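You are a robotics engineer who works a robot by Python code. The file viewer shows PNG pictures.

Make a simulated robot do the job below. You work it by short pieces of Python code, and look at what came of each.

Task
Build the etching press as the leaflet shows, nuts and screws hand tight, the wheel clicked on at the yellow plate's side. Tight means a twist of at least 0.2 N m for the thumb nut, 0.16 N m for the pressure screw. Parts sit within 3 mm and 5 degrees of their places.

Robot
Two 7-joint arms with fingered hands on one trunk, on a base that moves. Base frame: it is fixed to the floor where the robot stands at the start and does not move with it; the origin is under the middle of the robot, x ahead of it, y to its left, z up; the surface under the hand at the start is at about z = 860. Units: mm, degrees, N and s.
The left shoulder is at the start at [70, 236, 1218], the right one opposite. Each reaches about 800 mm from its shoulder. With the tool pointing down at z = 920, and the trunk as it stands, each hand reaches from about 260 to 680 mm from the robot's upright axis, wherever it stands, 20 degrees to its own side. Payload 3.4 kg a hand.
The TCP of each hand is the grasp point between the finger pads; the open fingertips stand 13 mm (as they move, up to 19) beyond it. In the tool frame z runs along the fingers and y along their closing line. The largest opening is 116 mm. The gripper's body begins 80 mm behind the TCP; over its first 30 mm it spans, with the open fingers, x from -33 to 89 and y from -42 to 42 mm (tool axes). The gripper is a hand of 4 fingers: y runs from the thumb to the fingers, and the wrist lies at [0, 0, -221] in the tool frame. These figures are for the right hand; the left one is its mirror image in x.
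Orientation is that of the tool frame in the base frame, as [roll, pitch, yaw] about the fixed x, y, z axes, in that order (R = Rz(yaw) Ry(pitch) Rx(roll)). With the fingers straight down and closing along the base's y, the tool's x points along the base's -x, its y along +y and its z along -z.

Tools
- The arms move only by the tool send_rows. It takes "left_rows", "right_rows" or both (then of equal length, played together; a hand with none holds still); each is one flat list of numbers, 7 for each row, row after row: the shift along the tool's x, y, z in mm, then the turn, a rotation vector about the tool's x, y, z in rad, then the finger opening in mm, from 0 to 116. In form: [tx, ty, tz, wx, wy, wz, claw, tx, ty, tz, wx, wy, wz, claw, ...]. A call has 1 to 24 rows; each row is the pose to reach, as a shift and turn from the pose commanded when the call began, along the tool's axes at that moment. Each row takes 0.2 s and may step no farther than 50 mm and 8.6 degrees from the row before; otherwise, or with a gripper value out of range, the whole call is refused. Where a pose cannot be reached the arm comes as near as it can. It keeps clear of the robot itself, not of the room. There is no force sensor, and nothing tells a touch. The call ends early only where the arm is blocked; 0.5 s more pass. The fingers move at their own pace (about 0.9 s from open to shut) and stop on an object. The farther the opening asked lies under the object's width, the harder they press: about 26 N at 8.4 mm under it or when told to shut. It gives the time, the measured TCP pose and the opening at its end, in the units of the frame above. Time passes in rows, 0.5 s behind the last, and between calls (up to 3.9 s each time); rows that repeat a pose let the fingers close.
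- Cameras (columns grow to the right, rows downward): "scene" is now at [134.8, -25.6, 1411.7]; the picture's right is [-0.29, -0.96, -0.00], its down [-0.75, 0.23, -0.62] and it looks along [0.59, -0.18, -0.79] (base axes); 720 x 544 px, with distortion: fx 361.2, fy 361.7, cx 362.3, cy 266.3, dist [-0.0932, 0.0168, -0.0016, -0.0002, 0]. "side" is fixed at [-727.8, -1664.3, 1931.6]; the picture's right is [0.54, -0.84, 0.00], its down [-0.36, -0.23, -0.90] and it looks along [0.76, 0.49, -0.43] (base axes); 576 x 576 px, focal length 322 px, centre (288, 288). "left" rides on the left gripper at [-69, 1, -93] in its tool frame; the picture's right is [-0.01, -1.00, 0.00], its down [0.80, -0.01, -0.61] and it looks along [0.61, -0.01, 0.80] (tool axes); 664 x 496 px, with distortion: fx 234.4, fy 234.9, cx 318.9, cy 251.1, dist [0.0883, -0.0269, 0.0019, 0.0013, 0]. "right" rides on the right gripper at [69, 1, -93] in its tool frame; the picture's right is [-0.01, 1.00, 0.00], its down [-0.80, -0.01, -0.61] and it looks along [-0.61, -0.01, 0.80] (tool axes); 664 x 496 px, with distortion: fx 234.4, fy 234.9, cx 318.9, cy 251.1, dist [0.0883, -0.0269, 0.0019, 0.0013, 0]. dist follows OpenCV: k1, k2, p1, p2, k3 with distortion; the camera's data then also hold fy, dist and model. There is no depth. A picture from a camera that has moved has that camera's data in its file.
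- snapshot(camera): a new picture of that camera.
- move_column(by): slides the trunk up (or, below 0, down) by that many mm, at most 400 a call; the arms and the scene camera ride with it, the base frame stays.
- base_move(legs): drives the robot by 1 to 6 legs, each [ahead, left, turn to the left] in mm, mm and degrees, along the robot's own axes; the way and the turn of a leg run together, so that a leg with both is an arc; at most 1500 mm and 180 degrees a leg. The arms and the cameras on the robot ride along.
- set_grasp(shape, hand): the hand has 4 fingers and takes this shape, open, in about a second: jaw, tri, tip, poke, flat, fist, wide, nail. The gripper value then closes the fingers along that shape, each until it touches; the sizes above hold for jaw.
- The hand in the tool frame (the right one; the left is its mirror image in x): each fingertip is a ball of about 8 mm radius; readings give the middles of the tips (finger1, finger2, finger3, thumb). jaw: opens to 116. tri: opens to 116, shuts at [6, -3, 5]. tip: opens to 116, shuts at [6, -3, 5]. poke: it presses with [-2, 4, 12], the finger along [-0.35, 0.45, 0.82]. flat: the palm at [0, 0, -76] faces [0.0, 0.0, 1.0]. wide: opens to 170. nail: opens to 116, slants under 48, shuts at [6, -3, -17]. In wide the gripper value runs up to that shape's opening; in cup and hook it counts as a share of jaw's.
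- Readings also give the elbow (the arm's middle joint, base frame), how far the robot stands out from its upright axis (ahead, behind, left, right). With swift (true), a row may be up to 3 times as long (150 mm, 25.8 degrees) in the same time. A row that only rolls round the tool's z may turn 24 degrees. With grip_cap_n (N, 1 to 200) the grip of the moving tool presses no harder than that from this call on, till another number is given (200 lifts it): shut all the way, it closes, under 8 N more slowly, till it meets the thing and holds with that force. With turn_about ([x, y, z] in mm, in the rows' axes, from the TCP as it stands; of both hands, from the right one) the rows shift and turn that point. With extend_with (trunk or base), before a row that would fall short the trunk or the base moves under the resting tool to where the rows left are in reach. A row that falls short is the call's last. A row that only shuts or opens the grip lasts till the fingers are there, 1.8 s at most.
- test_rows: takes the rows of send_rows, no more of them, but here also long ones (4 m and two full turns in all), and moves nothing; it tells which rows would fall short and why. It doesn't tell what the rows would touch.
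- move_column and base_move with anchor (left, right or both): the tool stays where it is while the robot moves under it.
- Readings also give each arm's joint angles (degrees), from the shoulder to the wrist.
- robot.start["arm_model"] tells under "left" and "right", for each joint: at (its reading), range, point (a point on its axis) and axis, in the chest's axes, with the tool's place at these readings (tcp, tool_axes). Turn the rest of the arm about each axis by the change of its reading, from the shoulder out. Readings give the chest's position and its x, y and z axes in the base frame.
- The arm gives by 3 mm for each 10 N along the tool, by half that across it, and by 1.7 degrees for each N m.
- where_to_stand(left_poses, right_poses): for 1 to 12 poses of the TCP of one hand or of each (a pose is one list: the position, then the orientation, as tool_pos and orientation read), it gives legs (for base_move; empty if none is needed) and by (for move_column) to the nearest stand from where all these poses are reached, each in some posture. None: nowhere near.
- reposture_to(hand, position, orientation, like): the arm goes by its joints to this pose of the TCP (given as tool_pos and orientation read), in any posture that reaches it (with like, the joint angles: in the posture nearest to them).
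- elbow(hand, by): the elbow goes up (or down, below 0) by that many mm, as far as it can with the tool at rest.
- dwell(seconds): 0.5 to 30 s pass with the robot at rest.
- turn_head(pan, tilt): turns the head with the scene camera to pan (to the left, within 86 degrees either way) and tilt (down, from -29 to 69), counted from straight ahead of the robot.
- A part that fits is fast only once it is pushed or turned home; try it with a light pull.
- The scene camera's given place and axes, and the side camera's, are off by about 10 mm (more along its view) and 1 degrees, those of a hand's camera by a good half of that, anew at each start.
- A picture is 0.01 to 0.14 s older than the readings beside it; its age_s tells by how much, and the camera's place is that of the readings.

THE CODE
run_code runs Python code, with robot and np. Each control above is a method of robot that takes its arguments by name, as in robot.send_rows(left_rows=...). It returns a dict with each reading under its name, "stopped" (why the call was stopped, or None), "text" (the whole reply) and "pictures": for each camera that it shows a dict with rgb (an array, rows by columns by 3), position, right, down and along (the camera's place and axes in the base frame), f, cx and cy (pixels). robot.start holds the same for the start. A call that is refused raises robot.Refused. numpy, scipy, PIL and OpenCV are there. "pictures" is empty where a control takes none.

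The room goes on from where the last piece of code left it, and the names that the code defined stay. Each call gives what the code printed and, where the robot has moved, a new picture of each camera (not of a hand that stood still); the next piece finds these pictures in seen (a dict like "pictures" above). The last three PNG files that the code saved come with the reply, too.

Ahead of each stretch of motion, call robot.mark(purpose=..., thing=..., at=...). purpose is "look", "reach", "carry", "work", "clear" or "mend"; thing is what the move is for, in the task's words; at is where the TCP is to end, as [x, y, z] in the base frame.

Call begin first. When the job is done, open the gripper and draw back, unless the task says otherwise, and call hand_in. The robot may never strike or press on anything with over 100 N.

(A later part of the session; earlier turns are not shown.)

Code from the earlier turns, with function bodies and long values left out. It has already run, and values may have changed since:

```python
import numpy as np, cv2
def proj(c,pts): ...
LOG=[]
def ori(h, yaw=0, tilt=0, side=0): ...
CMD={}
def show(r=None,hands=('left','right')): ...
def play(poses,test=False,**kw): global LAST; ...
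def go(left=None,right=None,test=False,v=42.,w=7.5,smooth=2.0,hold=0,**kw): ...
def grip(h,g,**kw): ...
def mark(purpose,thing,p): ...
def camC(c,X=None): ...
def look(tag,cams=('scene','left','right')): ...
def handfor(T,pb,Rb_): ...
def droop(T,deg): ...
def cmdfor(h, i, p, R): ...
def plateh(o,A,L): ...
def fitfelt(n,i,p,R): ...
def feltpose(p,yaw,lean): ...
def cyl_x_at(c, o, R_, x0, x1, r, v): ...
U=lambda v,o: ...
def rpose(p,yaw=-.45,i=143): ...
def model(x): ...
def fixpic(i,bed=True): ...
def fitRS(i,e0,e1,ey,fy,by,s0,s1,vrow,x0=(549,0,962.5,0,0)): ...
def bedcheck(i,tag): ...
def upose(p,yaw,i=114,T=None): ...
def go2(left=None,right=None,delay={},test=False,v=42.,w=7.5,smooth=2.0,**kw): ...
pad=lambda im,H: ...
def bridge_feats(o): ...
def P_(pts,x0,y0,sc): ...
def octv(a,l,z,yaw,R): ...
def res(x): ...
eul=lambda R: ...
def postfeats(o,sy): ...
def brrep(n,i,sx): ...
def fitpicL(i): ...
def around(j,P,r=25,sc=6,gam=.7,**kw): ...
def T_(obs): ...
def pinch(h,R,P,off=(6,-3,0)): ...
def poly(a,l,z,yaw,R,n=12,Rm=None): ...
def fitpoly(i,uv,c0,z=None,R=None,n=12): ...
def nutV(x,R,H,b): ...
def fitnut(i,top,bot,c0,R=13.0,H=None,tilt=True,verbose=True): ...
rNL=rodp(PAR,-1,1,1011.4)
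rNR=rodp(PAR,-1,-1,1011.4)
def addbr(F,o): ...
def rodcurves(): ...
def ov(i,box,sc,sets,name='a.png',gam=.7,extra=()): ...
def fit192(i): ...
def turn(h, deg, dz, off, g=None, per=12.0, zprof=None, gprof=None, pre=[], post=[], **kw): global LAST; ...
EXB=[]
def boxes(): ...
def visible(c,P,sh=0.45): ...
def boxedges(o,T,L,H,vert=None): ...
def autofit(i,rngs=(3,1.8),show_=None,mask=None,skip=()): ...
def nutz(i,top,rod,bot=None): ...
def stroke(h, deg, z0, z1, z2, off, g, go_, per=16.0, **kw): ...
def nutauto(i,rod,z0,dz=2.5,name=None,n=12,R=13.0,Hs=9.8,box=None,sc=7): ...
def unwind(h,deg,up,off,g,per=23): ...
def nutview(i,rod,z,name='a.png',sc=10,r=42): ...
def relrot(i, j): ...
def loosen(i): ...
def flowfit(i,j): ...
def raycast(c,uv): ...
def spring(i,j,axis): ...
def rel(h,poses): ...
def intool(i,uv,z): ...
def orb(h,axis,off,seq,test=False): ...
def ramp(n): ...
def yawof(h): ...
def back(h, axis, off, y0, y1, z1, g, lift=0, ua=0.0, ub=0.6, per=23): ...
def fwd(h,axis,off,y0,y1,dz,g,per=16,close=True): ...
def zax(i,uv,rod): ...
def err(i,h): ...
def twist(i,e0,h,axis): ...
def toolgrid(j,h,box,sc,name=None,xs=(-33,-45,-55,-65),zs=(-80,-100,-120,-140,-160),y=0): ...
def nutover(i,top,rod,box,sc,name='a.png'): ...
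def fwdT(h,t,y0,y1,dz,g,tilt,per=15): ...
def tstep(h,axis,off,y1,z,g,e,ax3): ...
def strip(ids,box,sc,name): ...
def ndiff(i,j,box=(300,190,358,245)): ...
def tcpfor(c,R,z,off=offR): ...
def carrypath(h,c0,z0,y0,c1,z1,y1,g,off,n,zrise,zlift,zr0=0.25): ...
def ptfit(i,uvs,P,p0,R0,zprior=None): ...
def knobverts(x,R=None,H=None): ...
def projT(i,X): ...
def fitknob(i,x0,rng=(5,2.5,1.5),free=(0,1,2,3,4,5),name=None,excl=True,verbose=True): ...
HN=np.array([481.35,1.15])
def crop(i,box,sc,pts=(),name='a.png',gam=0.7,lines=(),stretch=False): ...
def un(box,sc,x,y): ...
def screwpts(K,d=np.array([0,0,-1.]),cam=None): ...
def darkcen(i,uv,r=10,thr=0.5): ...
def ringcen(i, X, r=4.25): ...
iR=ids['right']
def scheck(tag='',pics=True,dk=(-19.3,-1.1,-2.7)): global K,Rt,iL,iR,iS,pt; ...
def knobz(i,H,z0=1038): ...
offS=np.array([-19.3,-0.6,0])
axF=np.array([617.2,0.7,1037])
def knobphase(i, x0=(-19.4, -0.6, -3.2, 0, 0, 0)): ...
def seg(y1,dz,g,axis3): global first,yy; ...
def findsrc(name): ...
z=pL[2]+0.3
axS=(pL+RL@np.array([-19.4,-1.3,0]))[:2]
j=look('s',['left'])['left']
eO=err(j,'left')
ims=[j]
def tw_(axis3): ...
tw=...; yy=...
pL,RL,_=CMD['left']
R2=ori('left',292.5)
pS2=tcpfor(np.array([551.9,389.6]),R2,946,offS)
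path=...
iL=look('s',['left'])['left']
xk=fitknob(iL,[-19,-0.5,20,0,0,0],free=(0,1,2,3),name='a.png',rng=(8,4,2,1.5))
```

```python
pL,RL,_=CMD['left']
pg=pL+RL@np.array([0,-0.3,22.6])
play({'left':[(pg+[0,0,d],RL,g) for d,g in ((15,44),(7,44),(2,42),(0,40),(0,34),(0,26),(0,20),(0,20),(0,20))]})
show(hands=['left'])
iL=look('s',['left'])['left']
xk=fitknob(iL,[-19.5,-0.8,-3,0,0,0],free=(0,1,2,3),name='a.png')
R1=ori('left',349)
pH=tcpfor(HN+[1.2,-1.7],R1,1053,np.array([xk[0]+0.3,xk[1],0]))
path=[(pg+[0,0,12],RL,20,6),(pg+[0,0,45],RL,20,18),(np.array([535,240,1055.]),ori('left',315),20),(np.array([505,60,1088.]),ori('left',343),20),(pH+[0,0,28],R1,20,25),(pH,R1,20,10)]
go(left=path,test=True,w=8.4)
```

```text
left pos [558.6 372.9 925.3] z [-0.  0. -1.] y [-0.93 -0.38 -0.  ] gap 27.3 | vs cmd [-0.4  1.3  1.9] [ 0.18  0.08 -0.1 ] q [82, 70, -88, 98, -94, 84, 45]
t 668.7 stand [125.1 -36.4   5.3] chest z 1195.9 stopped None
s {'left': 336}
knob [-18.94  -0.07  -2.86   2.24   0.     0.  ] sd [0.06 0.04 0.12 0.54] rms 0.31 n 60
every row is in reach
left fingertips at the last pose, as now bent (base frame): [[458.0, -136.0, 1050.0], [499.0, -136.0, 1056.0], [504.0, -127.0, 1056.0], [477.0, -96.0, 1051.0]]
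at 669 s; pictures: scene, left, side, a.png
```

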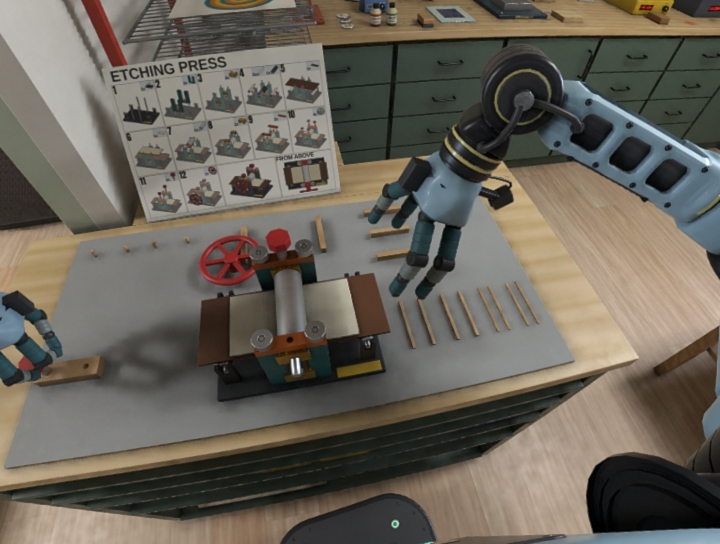

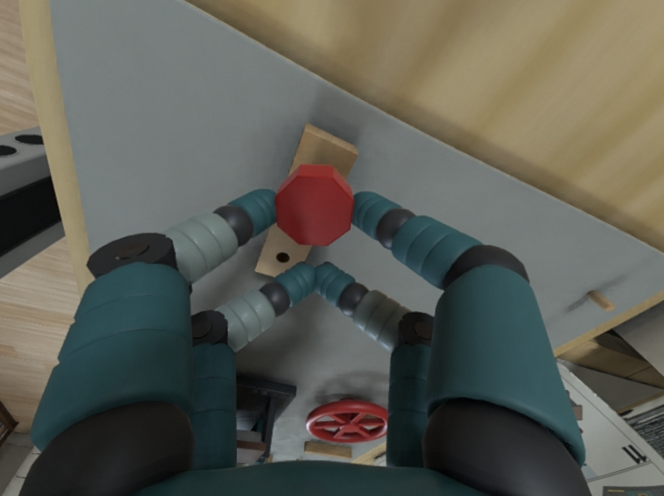

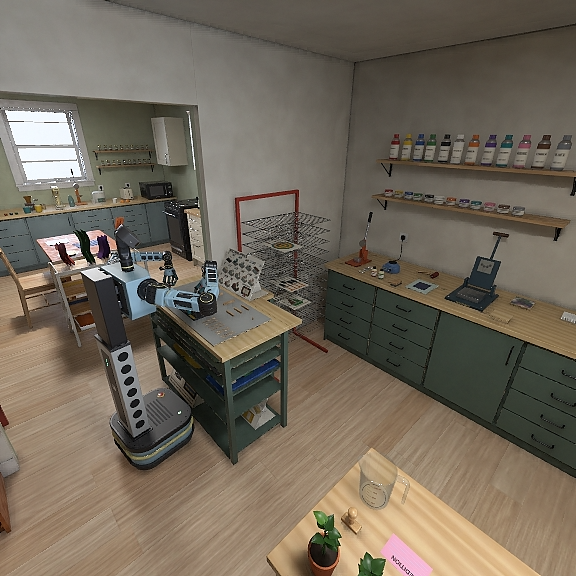

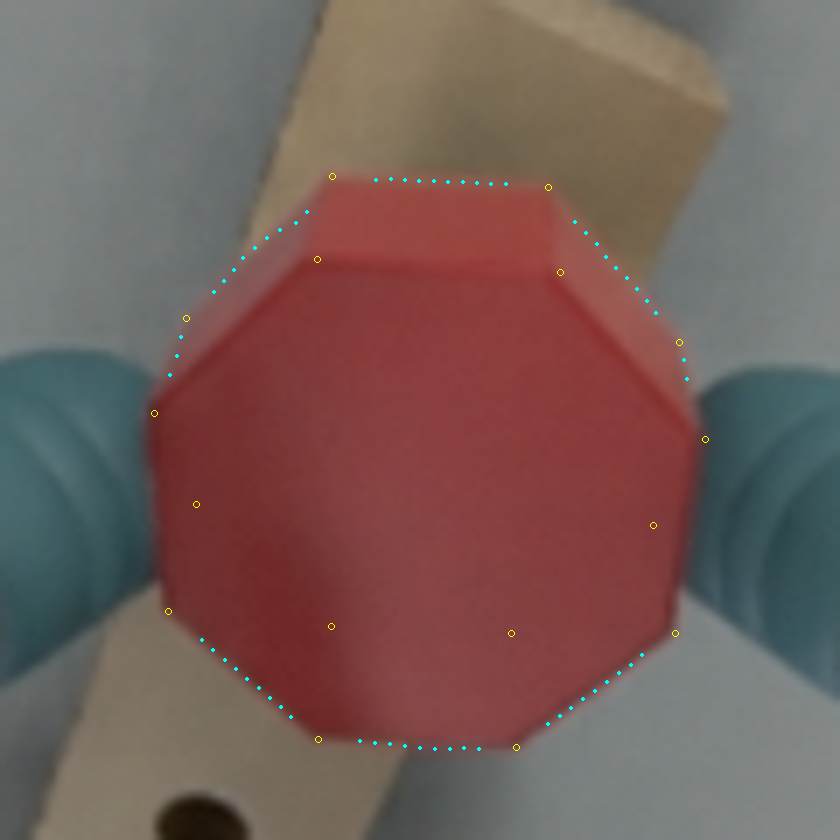

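```python
mark('carry','pressure screw',pH-[0,0,19])
go(left=path,w=8.4)
show(hands=['left'])
boxR=(355,250,405,330); boxS=(262,290,312,360)
ref=np.array([[*rNR[:2],1011.4],[*rNL[:2],1011.4],[*HN,997.35]])
ids=look('s',['left']); xk=fitknob(ids['left'],[-19,-0.3,-2.8,2,0,0],free=(0,1,3),name='c.png')
dk=(xk[0]+0.1,xk[1],-2.7)
scheck(dk=dk)
cL=camC(LOG[iL]); t=np.linspace(0,2*np.pi,24,endpoint=False)
crop(iL,(296,145,336,175),20,list(proj(cL,np.stack([HN[0]+4.3*np.cos(t),HN[1]+4.3*np.sin(t),997.35+0*t],1))),'c.png',stretch=True,gam=0.8)
```

```text
left pos [ 499.5   -3.  1053.2] z [-0.01  0.   -1.  ] y [-0.19 -0.98  0.  ] gap 27.5 | vs cmd [-1.4  1.2  0.2] [ 0.06  0.29 -0.1 ] q [101, 19, -86, 105, -78, 95, 161]
t 674.5 stand [125.1 -36.4   5.3] chest z 1192.0 stopped None
s {'left': 337}
knob [-19.22  -0.81  -2.8    0.8    0.     0.  ] sd [0.04 0.04 0.73] rms 0.33 n 38
s {'left': 338, 'right': 339, 'scene': 340}
rms px 0.671 n 6
338 left true [ 498.93   -3.42 1054.7 ] -cmd [-1.9   0.75  1.7 ] [ 0.09  0.09 -0.11]
rms px 0.284 n 6
339 right true [ 549.76 -149.61 1051.92] -cmd [-0.24 -1.61 -0.08] [ 0.29  0.24 -0.22]
knob top [ 480.33    1.05 1057.44]
at 675 s; pictures: scene, left, side, a.png, b.png, c.png
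```

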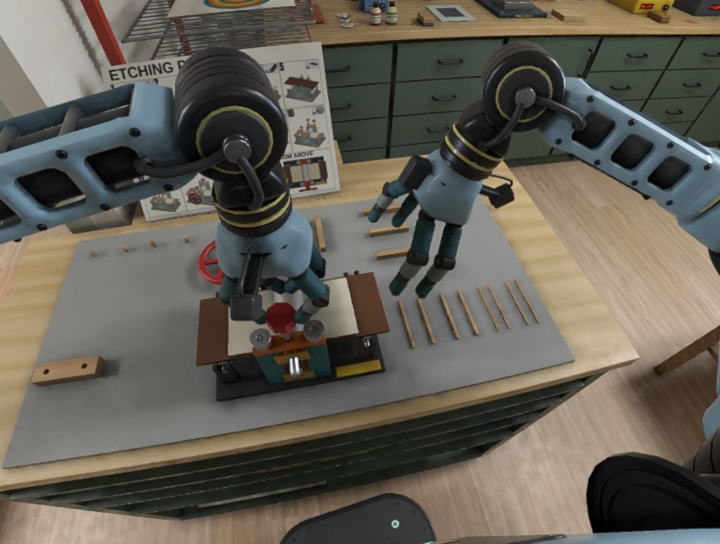

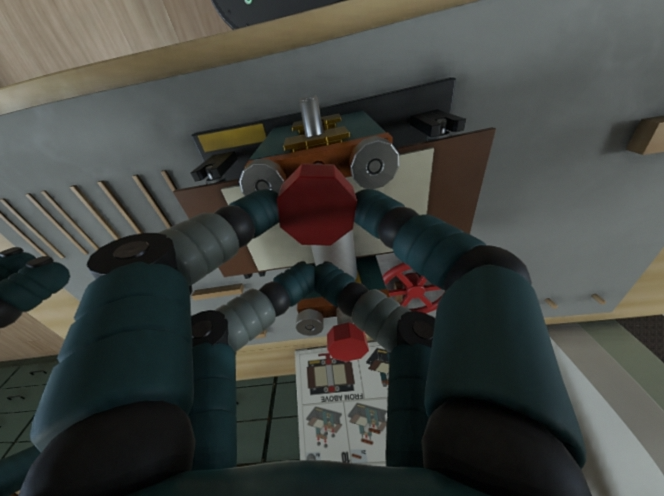

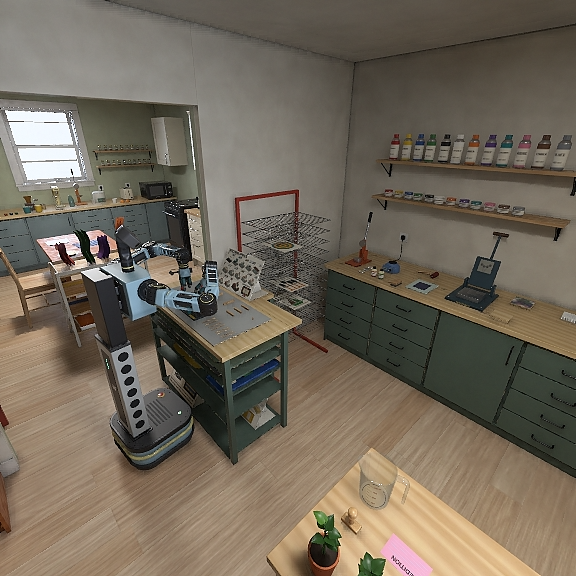

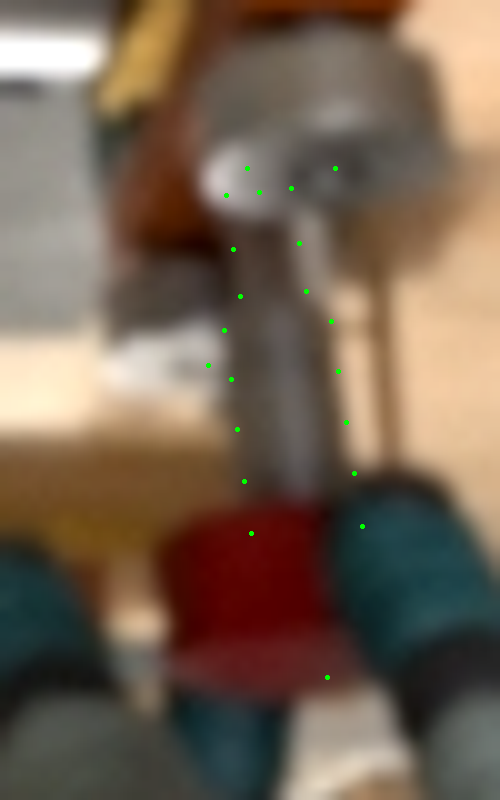

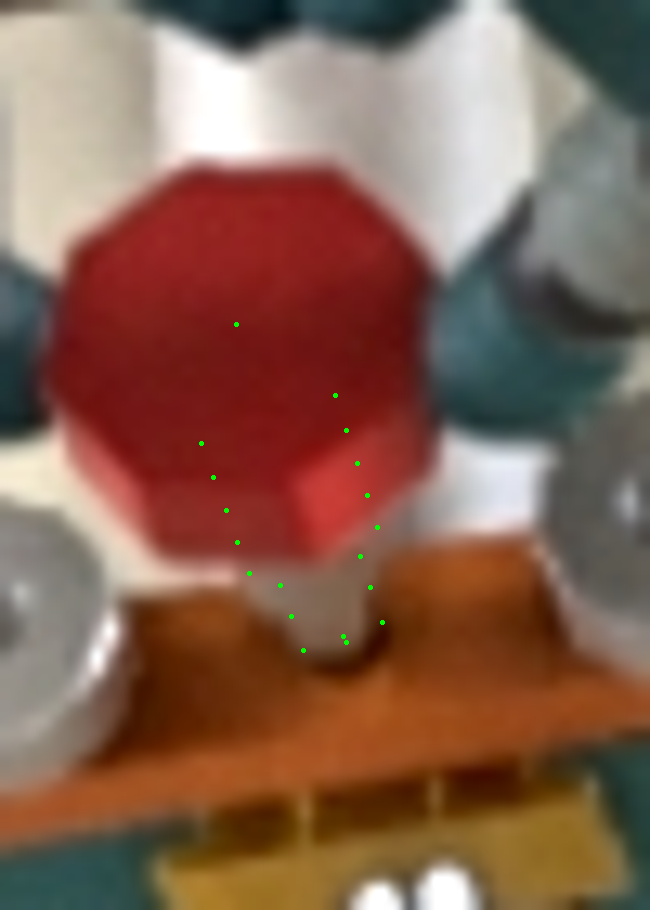

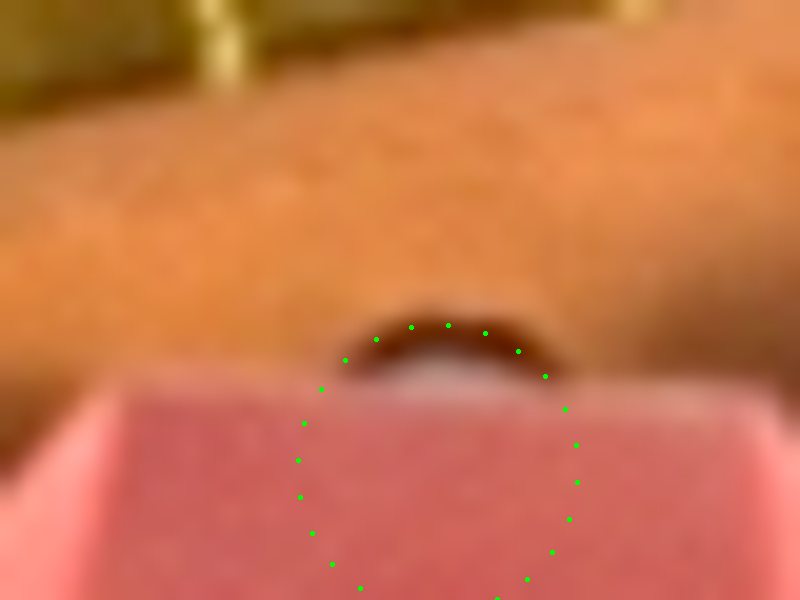

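```python
pL,RL,_=CMD['left']
p1=pL+[1.2,0.1,0]
play({'left':[(p1+[0,0,-d],RL,20) for d in (1,3.5,6,8.5,11,13)]})
show(hands=['left']); scheck(dk=dk)
strip([338,iL],(265,150,370,255),6,'c.png')
```

```text
left pos [ 501.3   -2.7 1041.3] z [-0.01  0.   -1.  ] y [-0.19 -0.98  0.  ] gap 27.5 | vs cmd [-0.7  1.4  1.3] [ 0.06  0.29 -0.1 ] q [100, 19, -87, 106, -79, 94, 161]
t 676.3 stand [125.1 -36.4   5.3] chest z 1192.0 stopped None
s {'left': 341, 'right': 342, 'scene': 343}
rms px 0.589 n 6
341 left true [ 500.55   -3.5  1041.09] -cmd [-1.49  0.57  1.09] [ 0.11  0.14 -0.14]
rms px 0.243 n 6
342 right true [ 549.56 -149.6  1051.91] -cmd [-0.44 -1.6  -0.09] [ 0.25  0.16 -0.24]
knob top [ 481.95    0.98 1043.84]
at 676 s; pictures: scene, left, side, a.png, b.png, c.png
```

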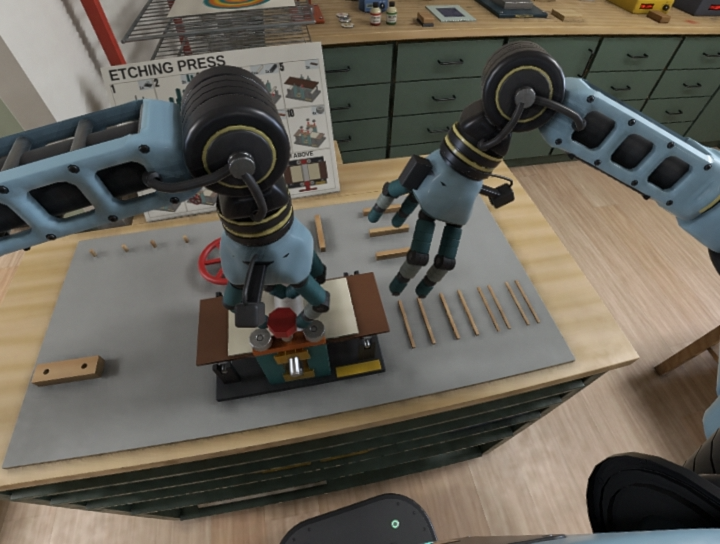

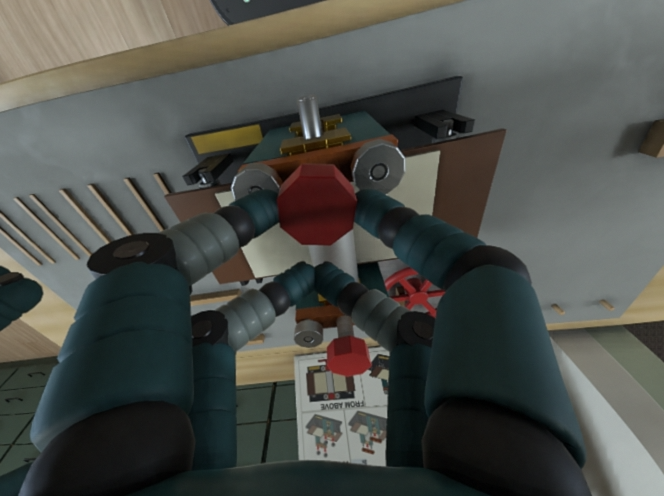

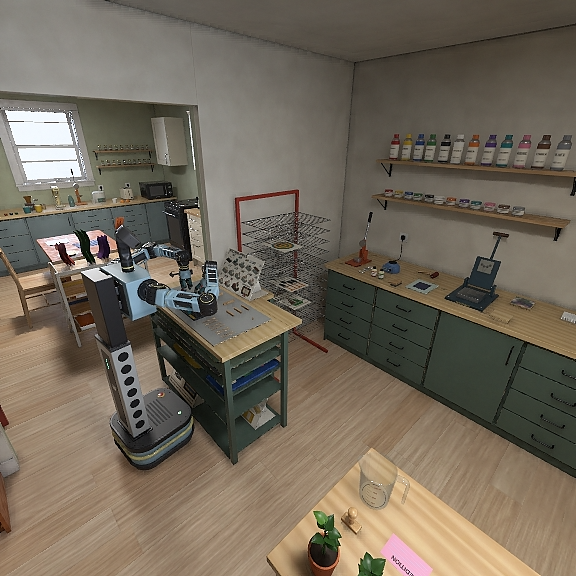

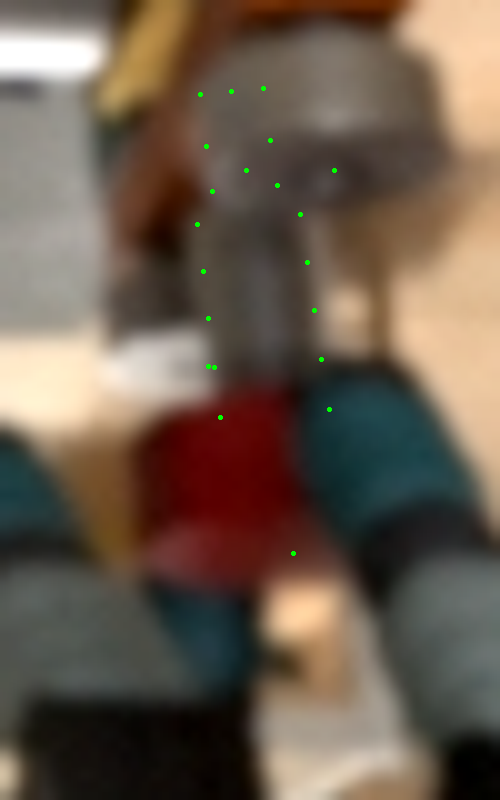

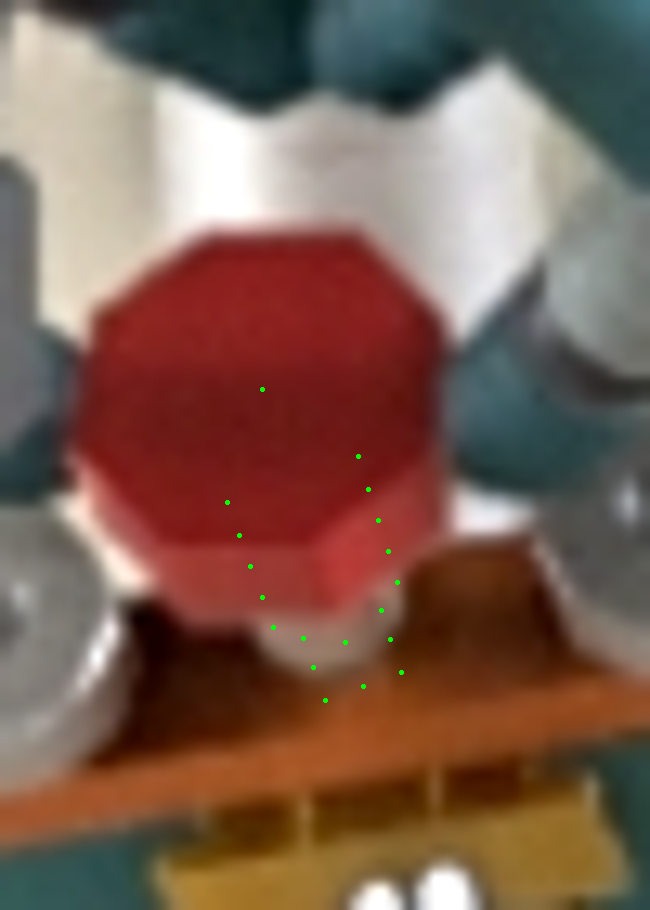

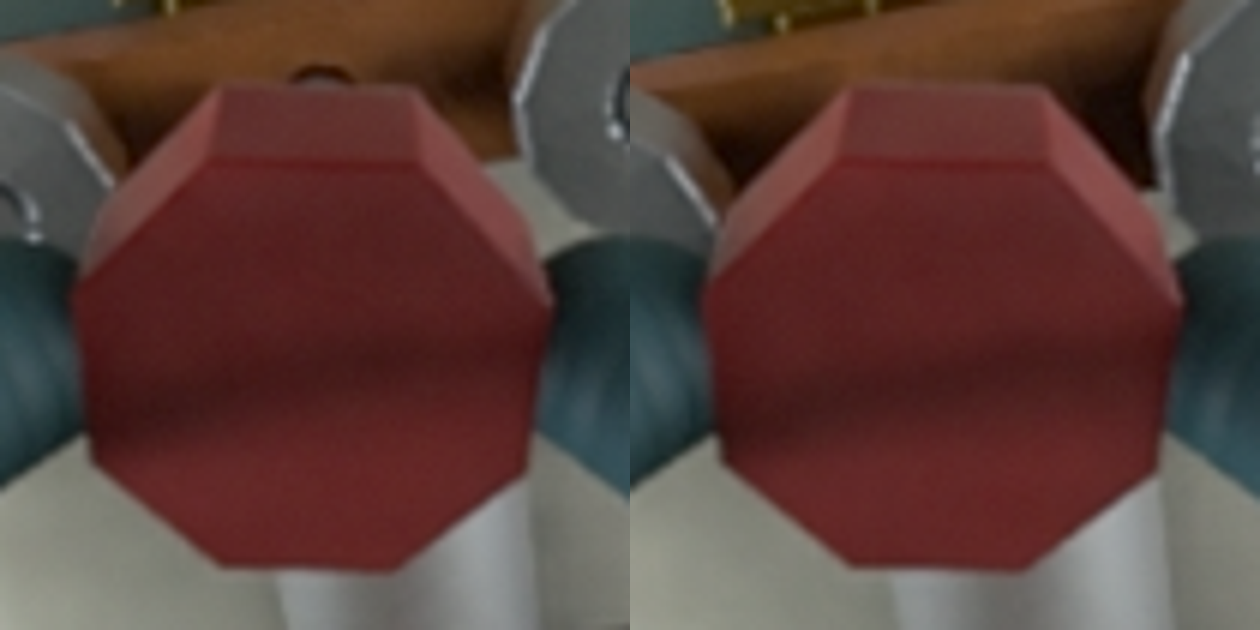

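```python
pL,RL,_=CMD['left']
p1=pL+[-0.6,0.1,0]
play({'left':[(p1+[0,0,-d],RL,20) for d in (2,3.7,5.0)]})
show(hands=['left']); scheck(dk=dk,pics=False); print(knobz(iR,HN,1040))
strip([341,iL],(265,150,370,255),6,'c.png')
```

```text
left pos [ 500.1   -2.6 1038.1] z [-0.01 -0.   -1.  ] y [-0.19 -0.98  0.  ] gap 27.6 | vs cmd [-1.3  1.4  3.1] [-0.04  0.31  0.  ] q [99, 19, -87, 106, -80, 93, 161]
t 677.1 stand [125.  -36.4   5.3] chest z 1192.3 stopped None
s {'left': 344, 'right': 345, 'scene': 346}
rms px 0.57 n 6
344 left true [ 499.56   -3.31 1037.31] -cmd [-1.87  0.66  2.31] [ 0.02  0.16 -0.13]
rms px 0.202 n 6
345 right true [ 548.91 -150.04 1052.34] -cmd [-1.09 -2.04  0.34] [ 0.3   0.15 -0.24]
knob top [ 480.97    1.17 1040.06]
[1040.7 1038.6]
at 677 s; pictures: scene, left, side, c.png
```

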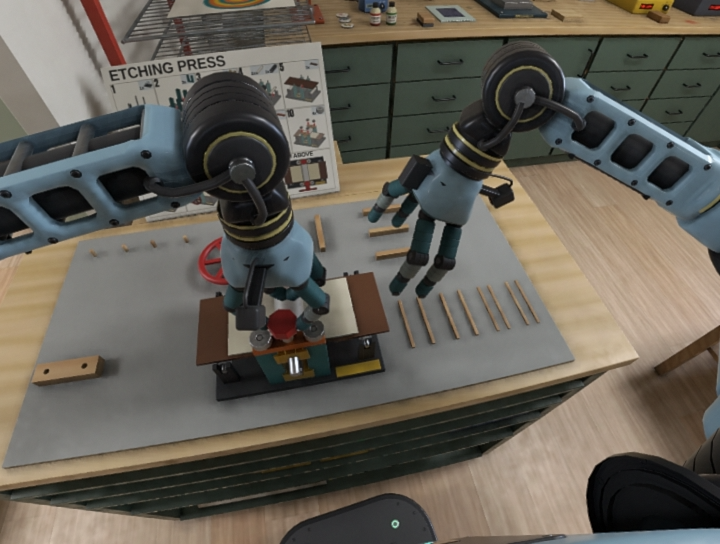

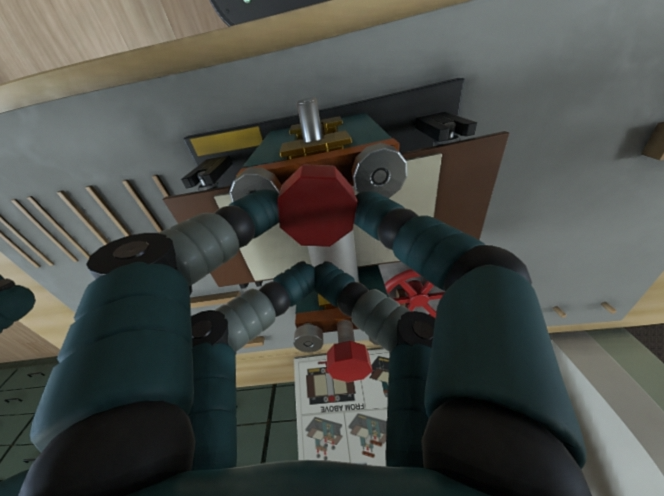

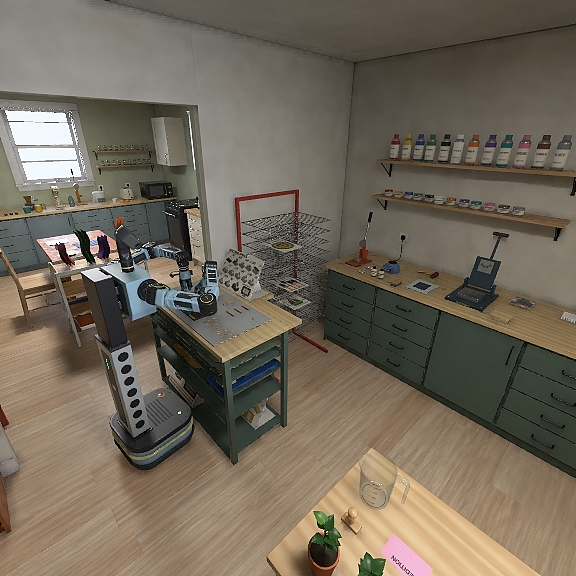

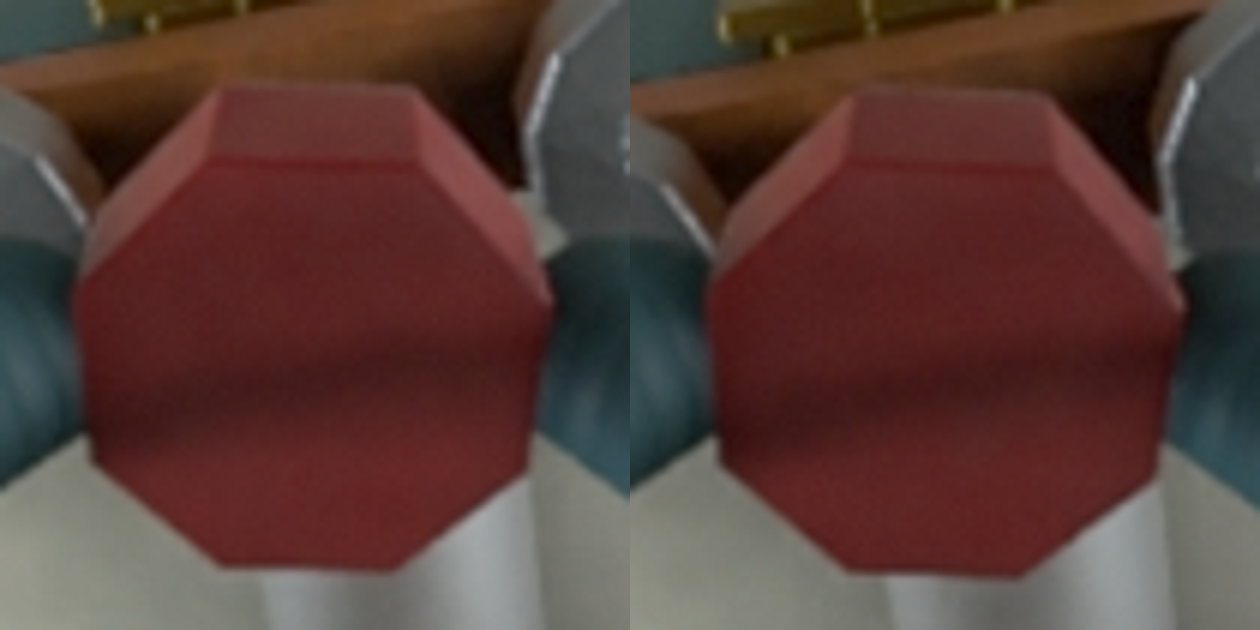

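```python
offS=np.array([-19.1,-0.7,0]); axN=np.array([481.1,1.3,1037])
pL,RL,_=CMD['left']; axS=(pL+RL@offS)[:2]; print(axS)
mark('work','pressure screw',tcpfor(axS,ori('left',34),pL[2],offS))
fwd('left',axS,offS,349,34,0.5,20,close=False)
show(hands=['left']); scheck(dk=dk,pics=False); print(knobz(iR,HN,1039)); i1=iL
```

```text
[482.82   0.36]
left pos [ 498.4   11.1 1036.4] z [-0. -0. -1.] y [ 0.56 -0.83 -0.  ] gap 27.9 | vs cmd [-0.6  0.6  1.9] [-0.03  0.22  0.1 ] q [89, 21, -77, 108, -87, 102, -153]
t 681.9 stand [125.  -36.4   5.3] chest z 1192.7 stopped None
s {'left': 347, 'right': 348, 'scene': 349}
rms px 0.272 n 6
347 left true [ 497.22   11.59 1037.33] -cmd [-1.82  1.13  2.83] [-0.01  0.26  0.31]
rms px 0.24 n 6
348 right true [ 549.33 -150.06 1052.03] -cmd [-0.67 -2.06  0.03] [ 0.3   0.17 -0.26]
knob top [ 480.99    1.48 1040.1 ]
[1038.6 1039. ]
at 682 s; pictures: scene, left, side
```

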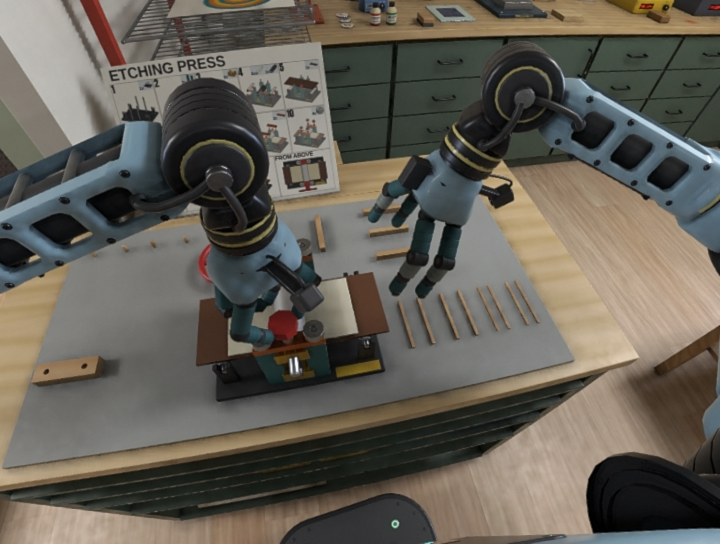

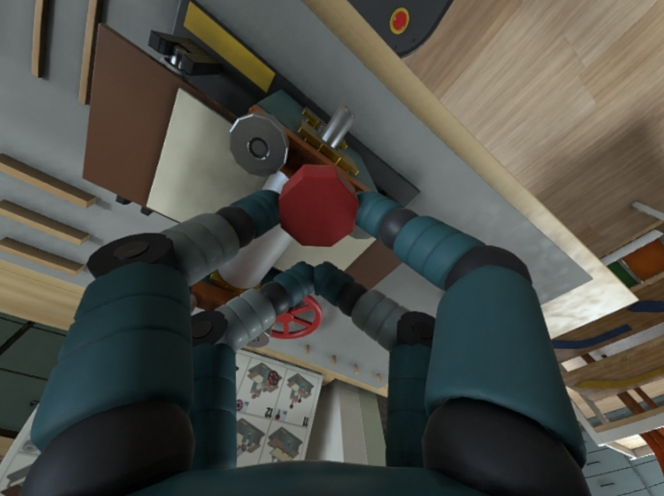

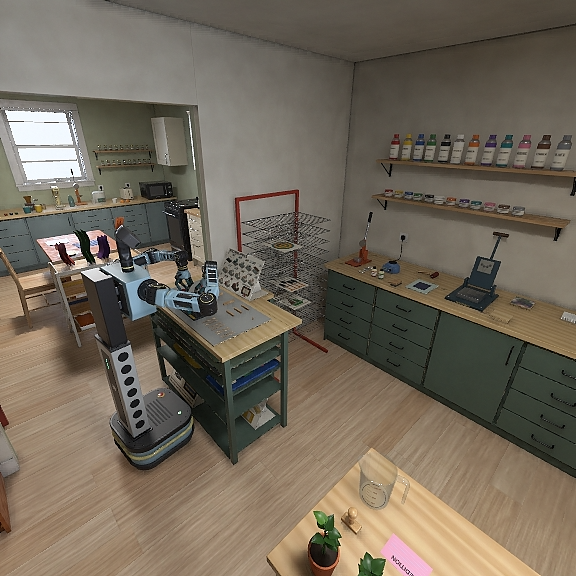

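```python
back('left',axS,offS,34,349,1035.0,44)
show(hands=['left']); scheck(dk=dk,pics=False); print(knobz(iR,HN,1039))
xk=fitknob(iL,[-19.3,-0.7,-3,1,0,0],free=(0,1,2,3),name='c.png')
```

```text
left pos [ 499.8   -2.6 1035.8] z [ 0.  0. -1.] y [-0.19 -0.98 -0.  ] gap 44.3 | vs cmd [-1.7  1.4  0.8] [ 0.18 -0.14 -0.2 ] q [99, 19, -88, 106, -80, 93, 161]
t 686.4 stand [125.1 -36.4   5.3] chest z 1193.2 stopped None
s {'left': 350, 'right': 351, 'scene': 352}
rms px 0.58 n 6
350 left true [ 500.31   -3.1  1035.79] -cmd [-1.12  0.87  0.79] [ 0.28 -0.15 -0.2 ]
rms px 0.234 n 6
351 right true [ 549.77 -149.7  1052.45] -cmd [-0.23 -1.7   0.45] [ 0.19  0.22 -0.18]
knob top [ 481.7     1.4  1038.46]
[1039.8 1037. ]
knob [-19.41  -0.52  -3.35   1.01   0.     0.  ] sd [0.09 0.02 0.12 0.43] rms 0.22 n 51
at 686 s; pictures: scene, left, side, c.png
```

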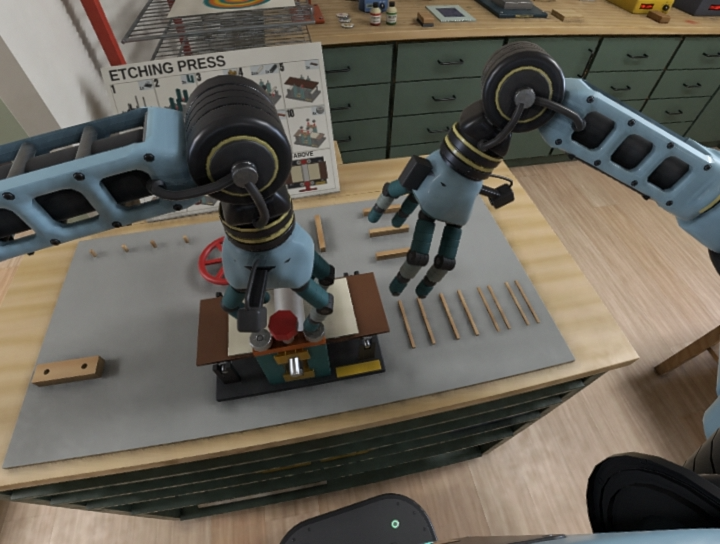

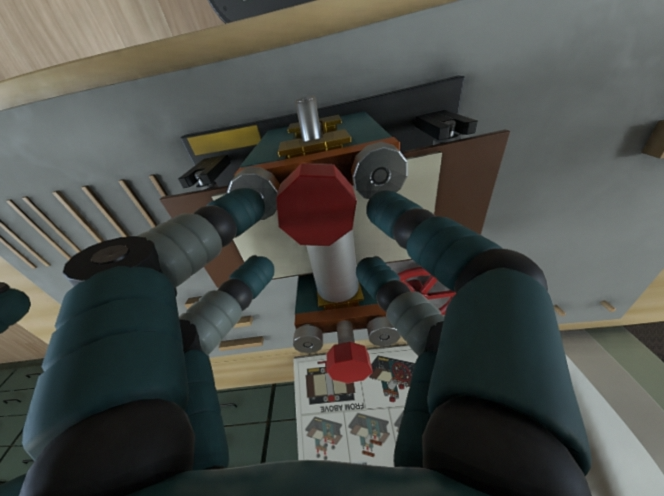

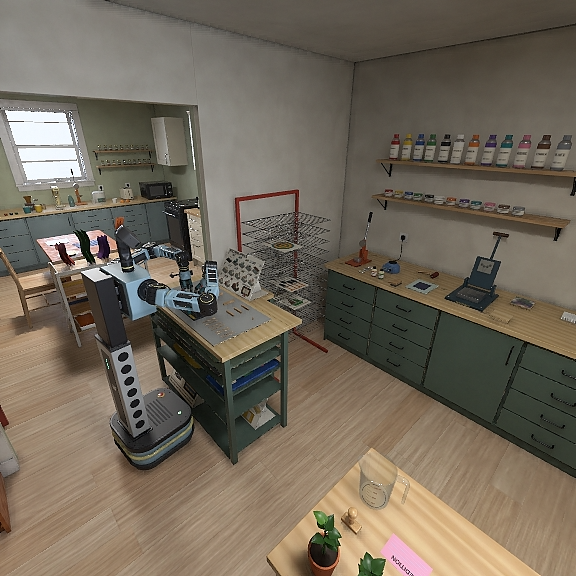

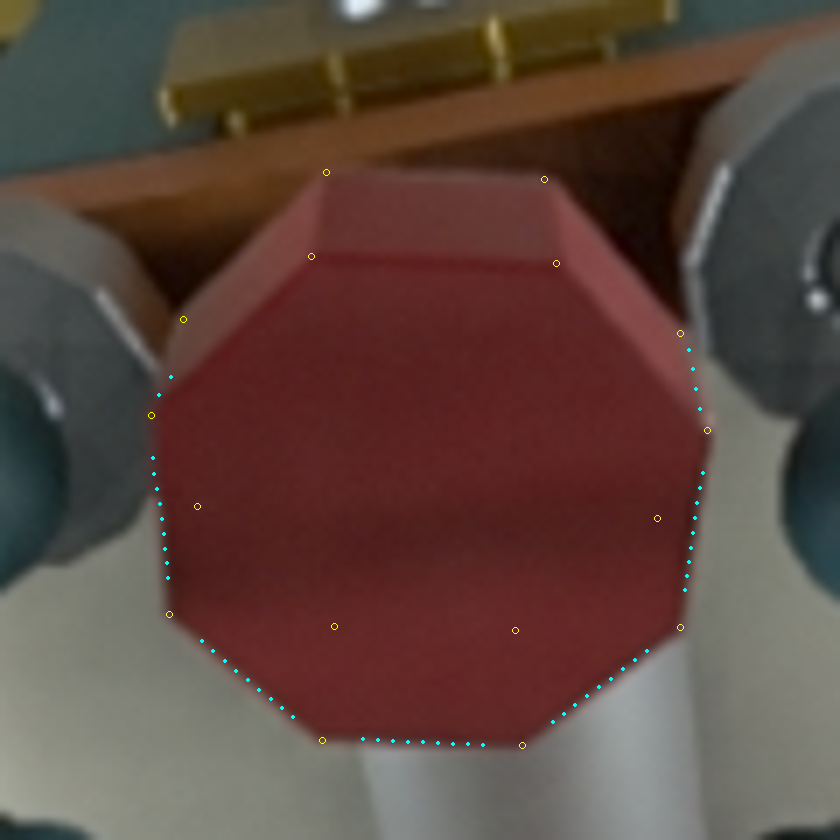

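```python
fwd('left',axS,offS,349,34,1.1,20)
show(hands=['left']); i1=look('s',['left'])['left']; print(knobphase(i1))
back('left',axS,offS,34,349,1033.9,44)
show(hands=['left']); scheck(dk=dk,pics=False); print(knobz(iR,HN,1038))
xk=fitknob(iL,[-19.3,-0.7,-3,1,0,0],free=(0,1,2,3),name='c.png')
```

```text
left pos [ 498.    13.2 1035.5] z [-0.  0. -1.] y [ 0.56 -0.83 -0.  ] gap 25.0 | vs cmd [-1.   2.7  1.6] [ 0.  0. -0.] q [90, 21, -78, 109, -87, 102, -154]
t 691.8 stand [125.1 -36.4   5.3] chest z 1190.3 stopped None
s {'left': 353}
[-20.1   -0.51  -3.2    1.79   0.     0.  ]
left pos [ 500.7   -2.  1035. ] z [-0.    0.01 -1.  ] y [-0.19 -0.98 -0.01] gap 44.2 | vs cmd [-0.8  1.9  1.1] [ 0.31  0.04 -0.  ] q [98, 19, -86, 106, -81, 94, 161]
t 696.3 stand [125.1 -36.4   5.3] chest z 1191.1 stopped None
s {'left': 354, 'right': 355, 'scene': 356}
rms px 0.56 n 6
354 left true [ 500.32   -3.41 1035.14] -cmd [-1.11  0.56  1.24] [ 0.36 -0.02  0.05]
rms px 0.242 n 6
355 right true [ 549.56 -149.52 1052.5 ] -cmd [-0.44 -1.52  0.5 ] [ 0.14  0.18 -0.21]
knob top [ 481.7     1.   1037.87]
[1038.5 1036.2]
knob [-19.33  -0.86  -2.75   0.33   0.     0.  ] sd [0.17 0.04 0.22 0.8 ] rms 0.42 n 52
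at 696 s; pictures: scene, side, c.png
```

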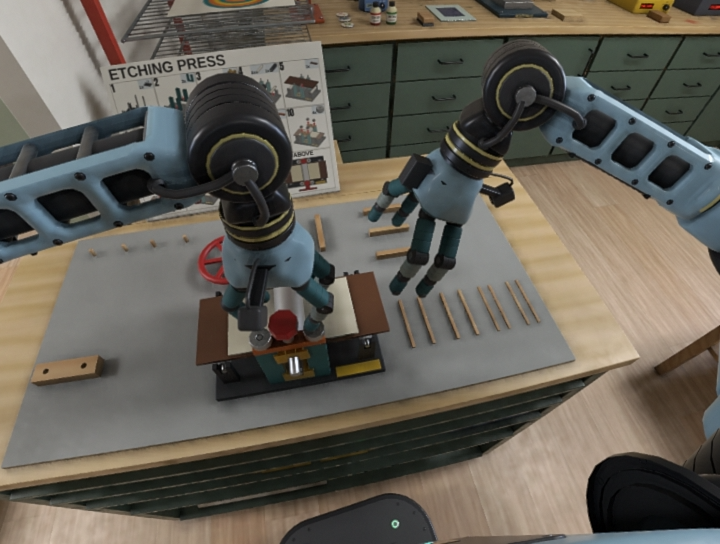

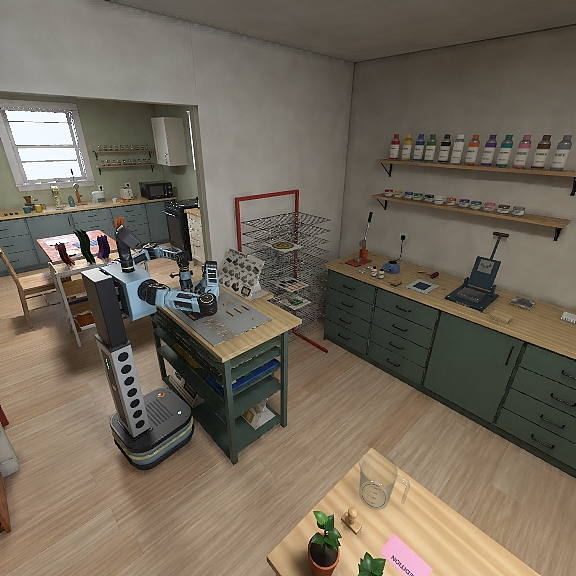

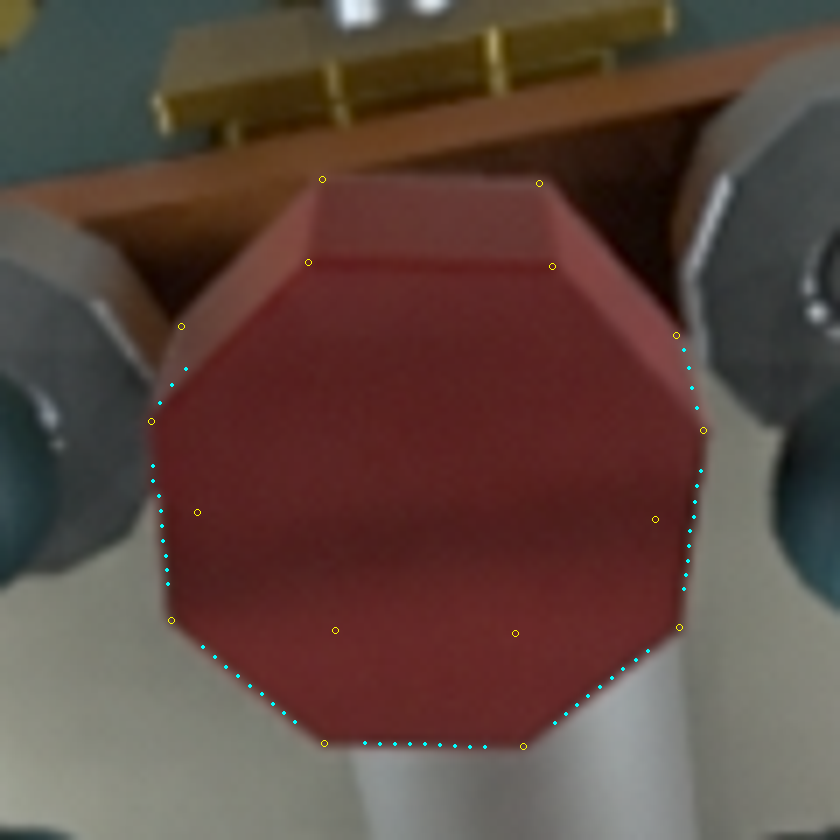

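```python
fwd('left',axS,offS,349,34,1.1,20)
show(hands=['left']); i1=look('s',['left'])['left']; print(knobphase(i1))
back('left',axS,offS,34,349,1032.8,44)
show(hands=['left']); scheck(dk=dk,pics=False); print(knobz(iR,HN,1037))
xk=fitknob(iL,[-19.3,-0.7,-3,1,0,0],free=(0,1,2,3),name='c.png')
strip([i1],(265,150,370,255),5,'a.png')
```

```text
left pos [ 497.9   12.7 1034.6] z [ 0.  0. -1.] y [ 0.56 -0.83 -0.  ] gap 25.7 | vs cmd [-1.1  2.3  1.8] [ 0.14 -0.03 -0.1 ] q [88, 21, -78, 109, -88, 102, -154]
t 701.7 stand [125.1 -36.4   5.3] chest z 1197.3 stopped None
s {'left': 357}
[-19.68  -0.18  -3.2    2.02   0.     0.  ]
left pos [ 501.3   -3.1 1036.1] z [-0.  0. -1.] y [-0.19 -0.98 -0.  ] gap 44.1 | vs cmd [-0.1  0.9  3.3] [0.23 0.16 0.1 ] q [97, 19, -86, 106, -82, 94, 162]
t 706.4 stand [125.1 -36.4   5.3] chest z 1198.8 stopped None
s {'left': 358, 'right': 359, 'scene': 360}
rms px 0.536 n 6
358 left true [ 499.79   -3.44 1034.42] -cmd [-1.64  0.53  1.62] [0.38 0.02 0.02]
rms px 0.213 n 6
359 right true [ 549.61 -149.68 1052.63] -cmd [-0.39 -1.68  0.63] [ 0.14  0.18 -0.22]
knob top [ 481.17    0.98 1037.15]
[1037.6 1036.1]
knob [-18.8   -0.9   -2.45   0.93   0.     0.  ] sd [0.13 0.03 0.16 0.57] rms 0.3 n 51
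at 706 s; pictures: scene, side, c.png, a.png
```

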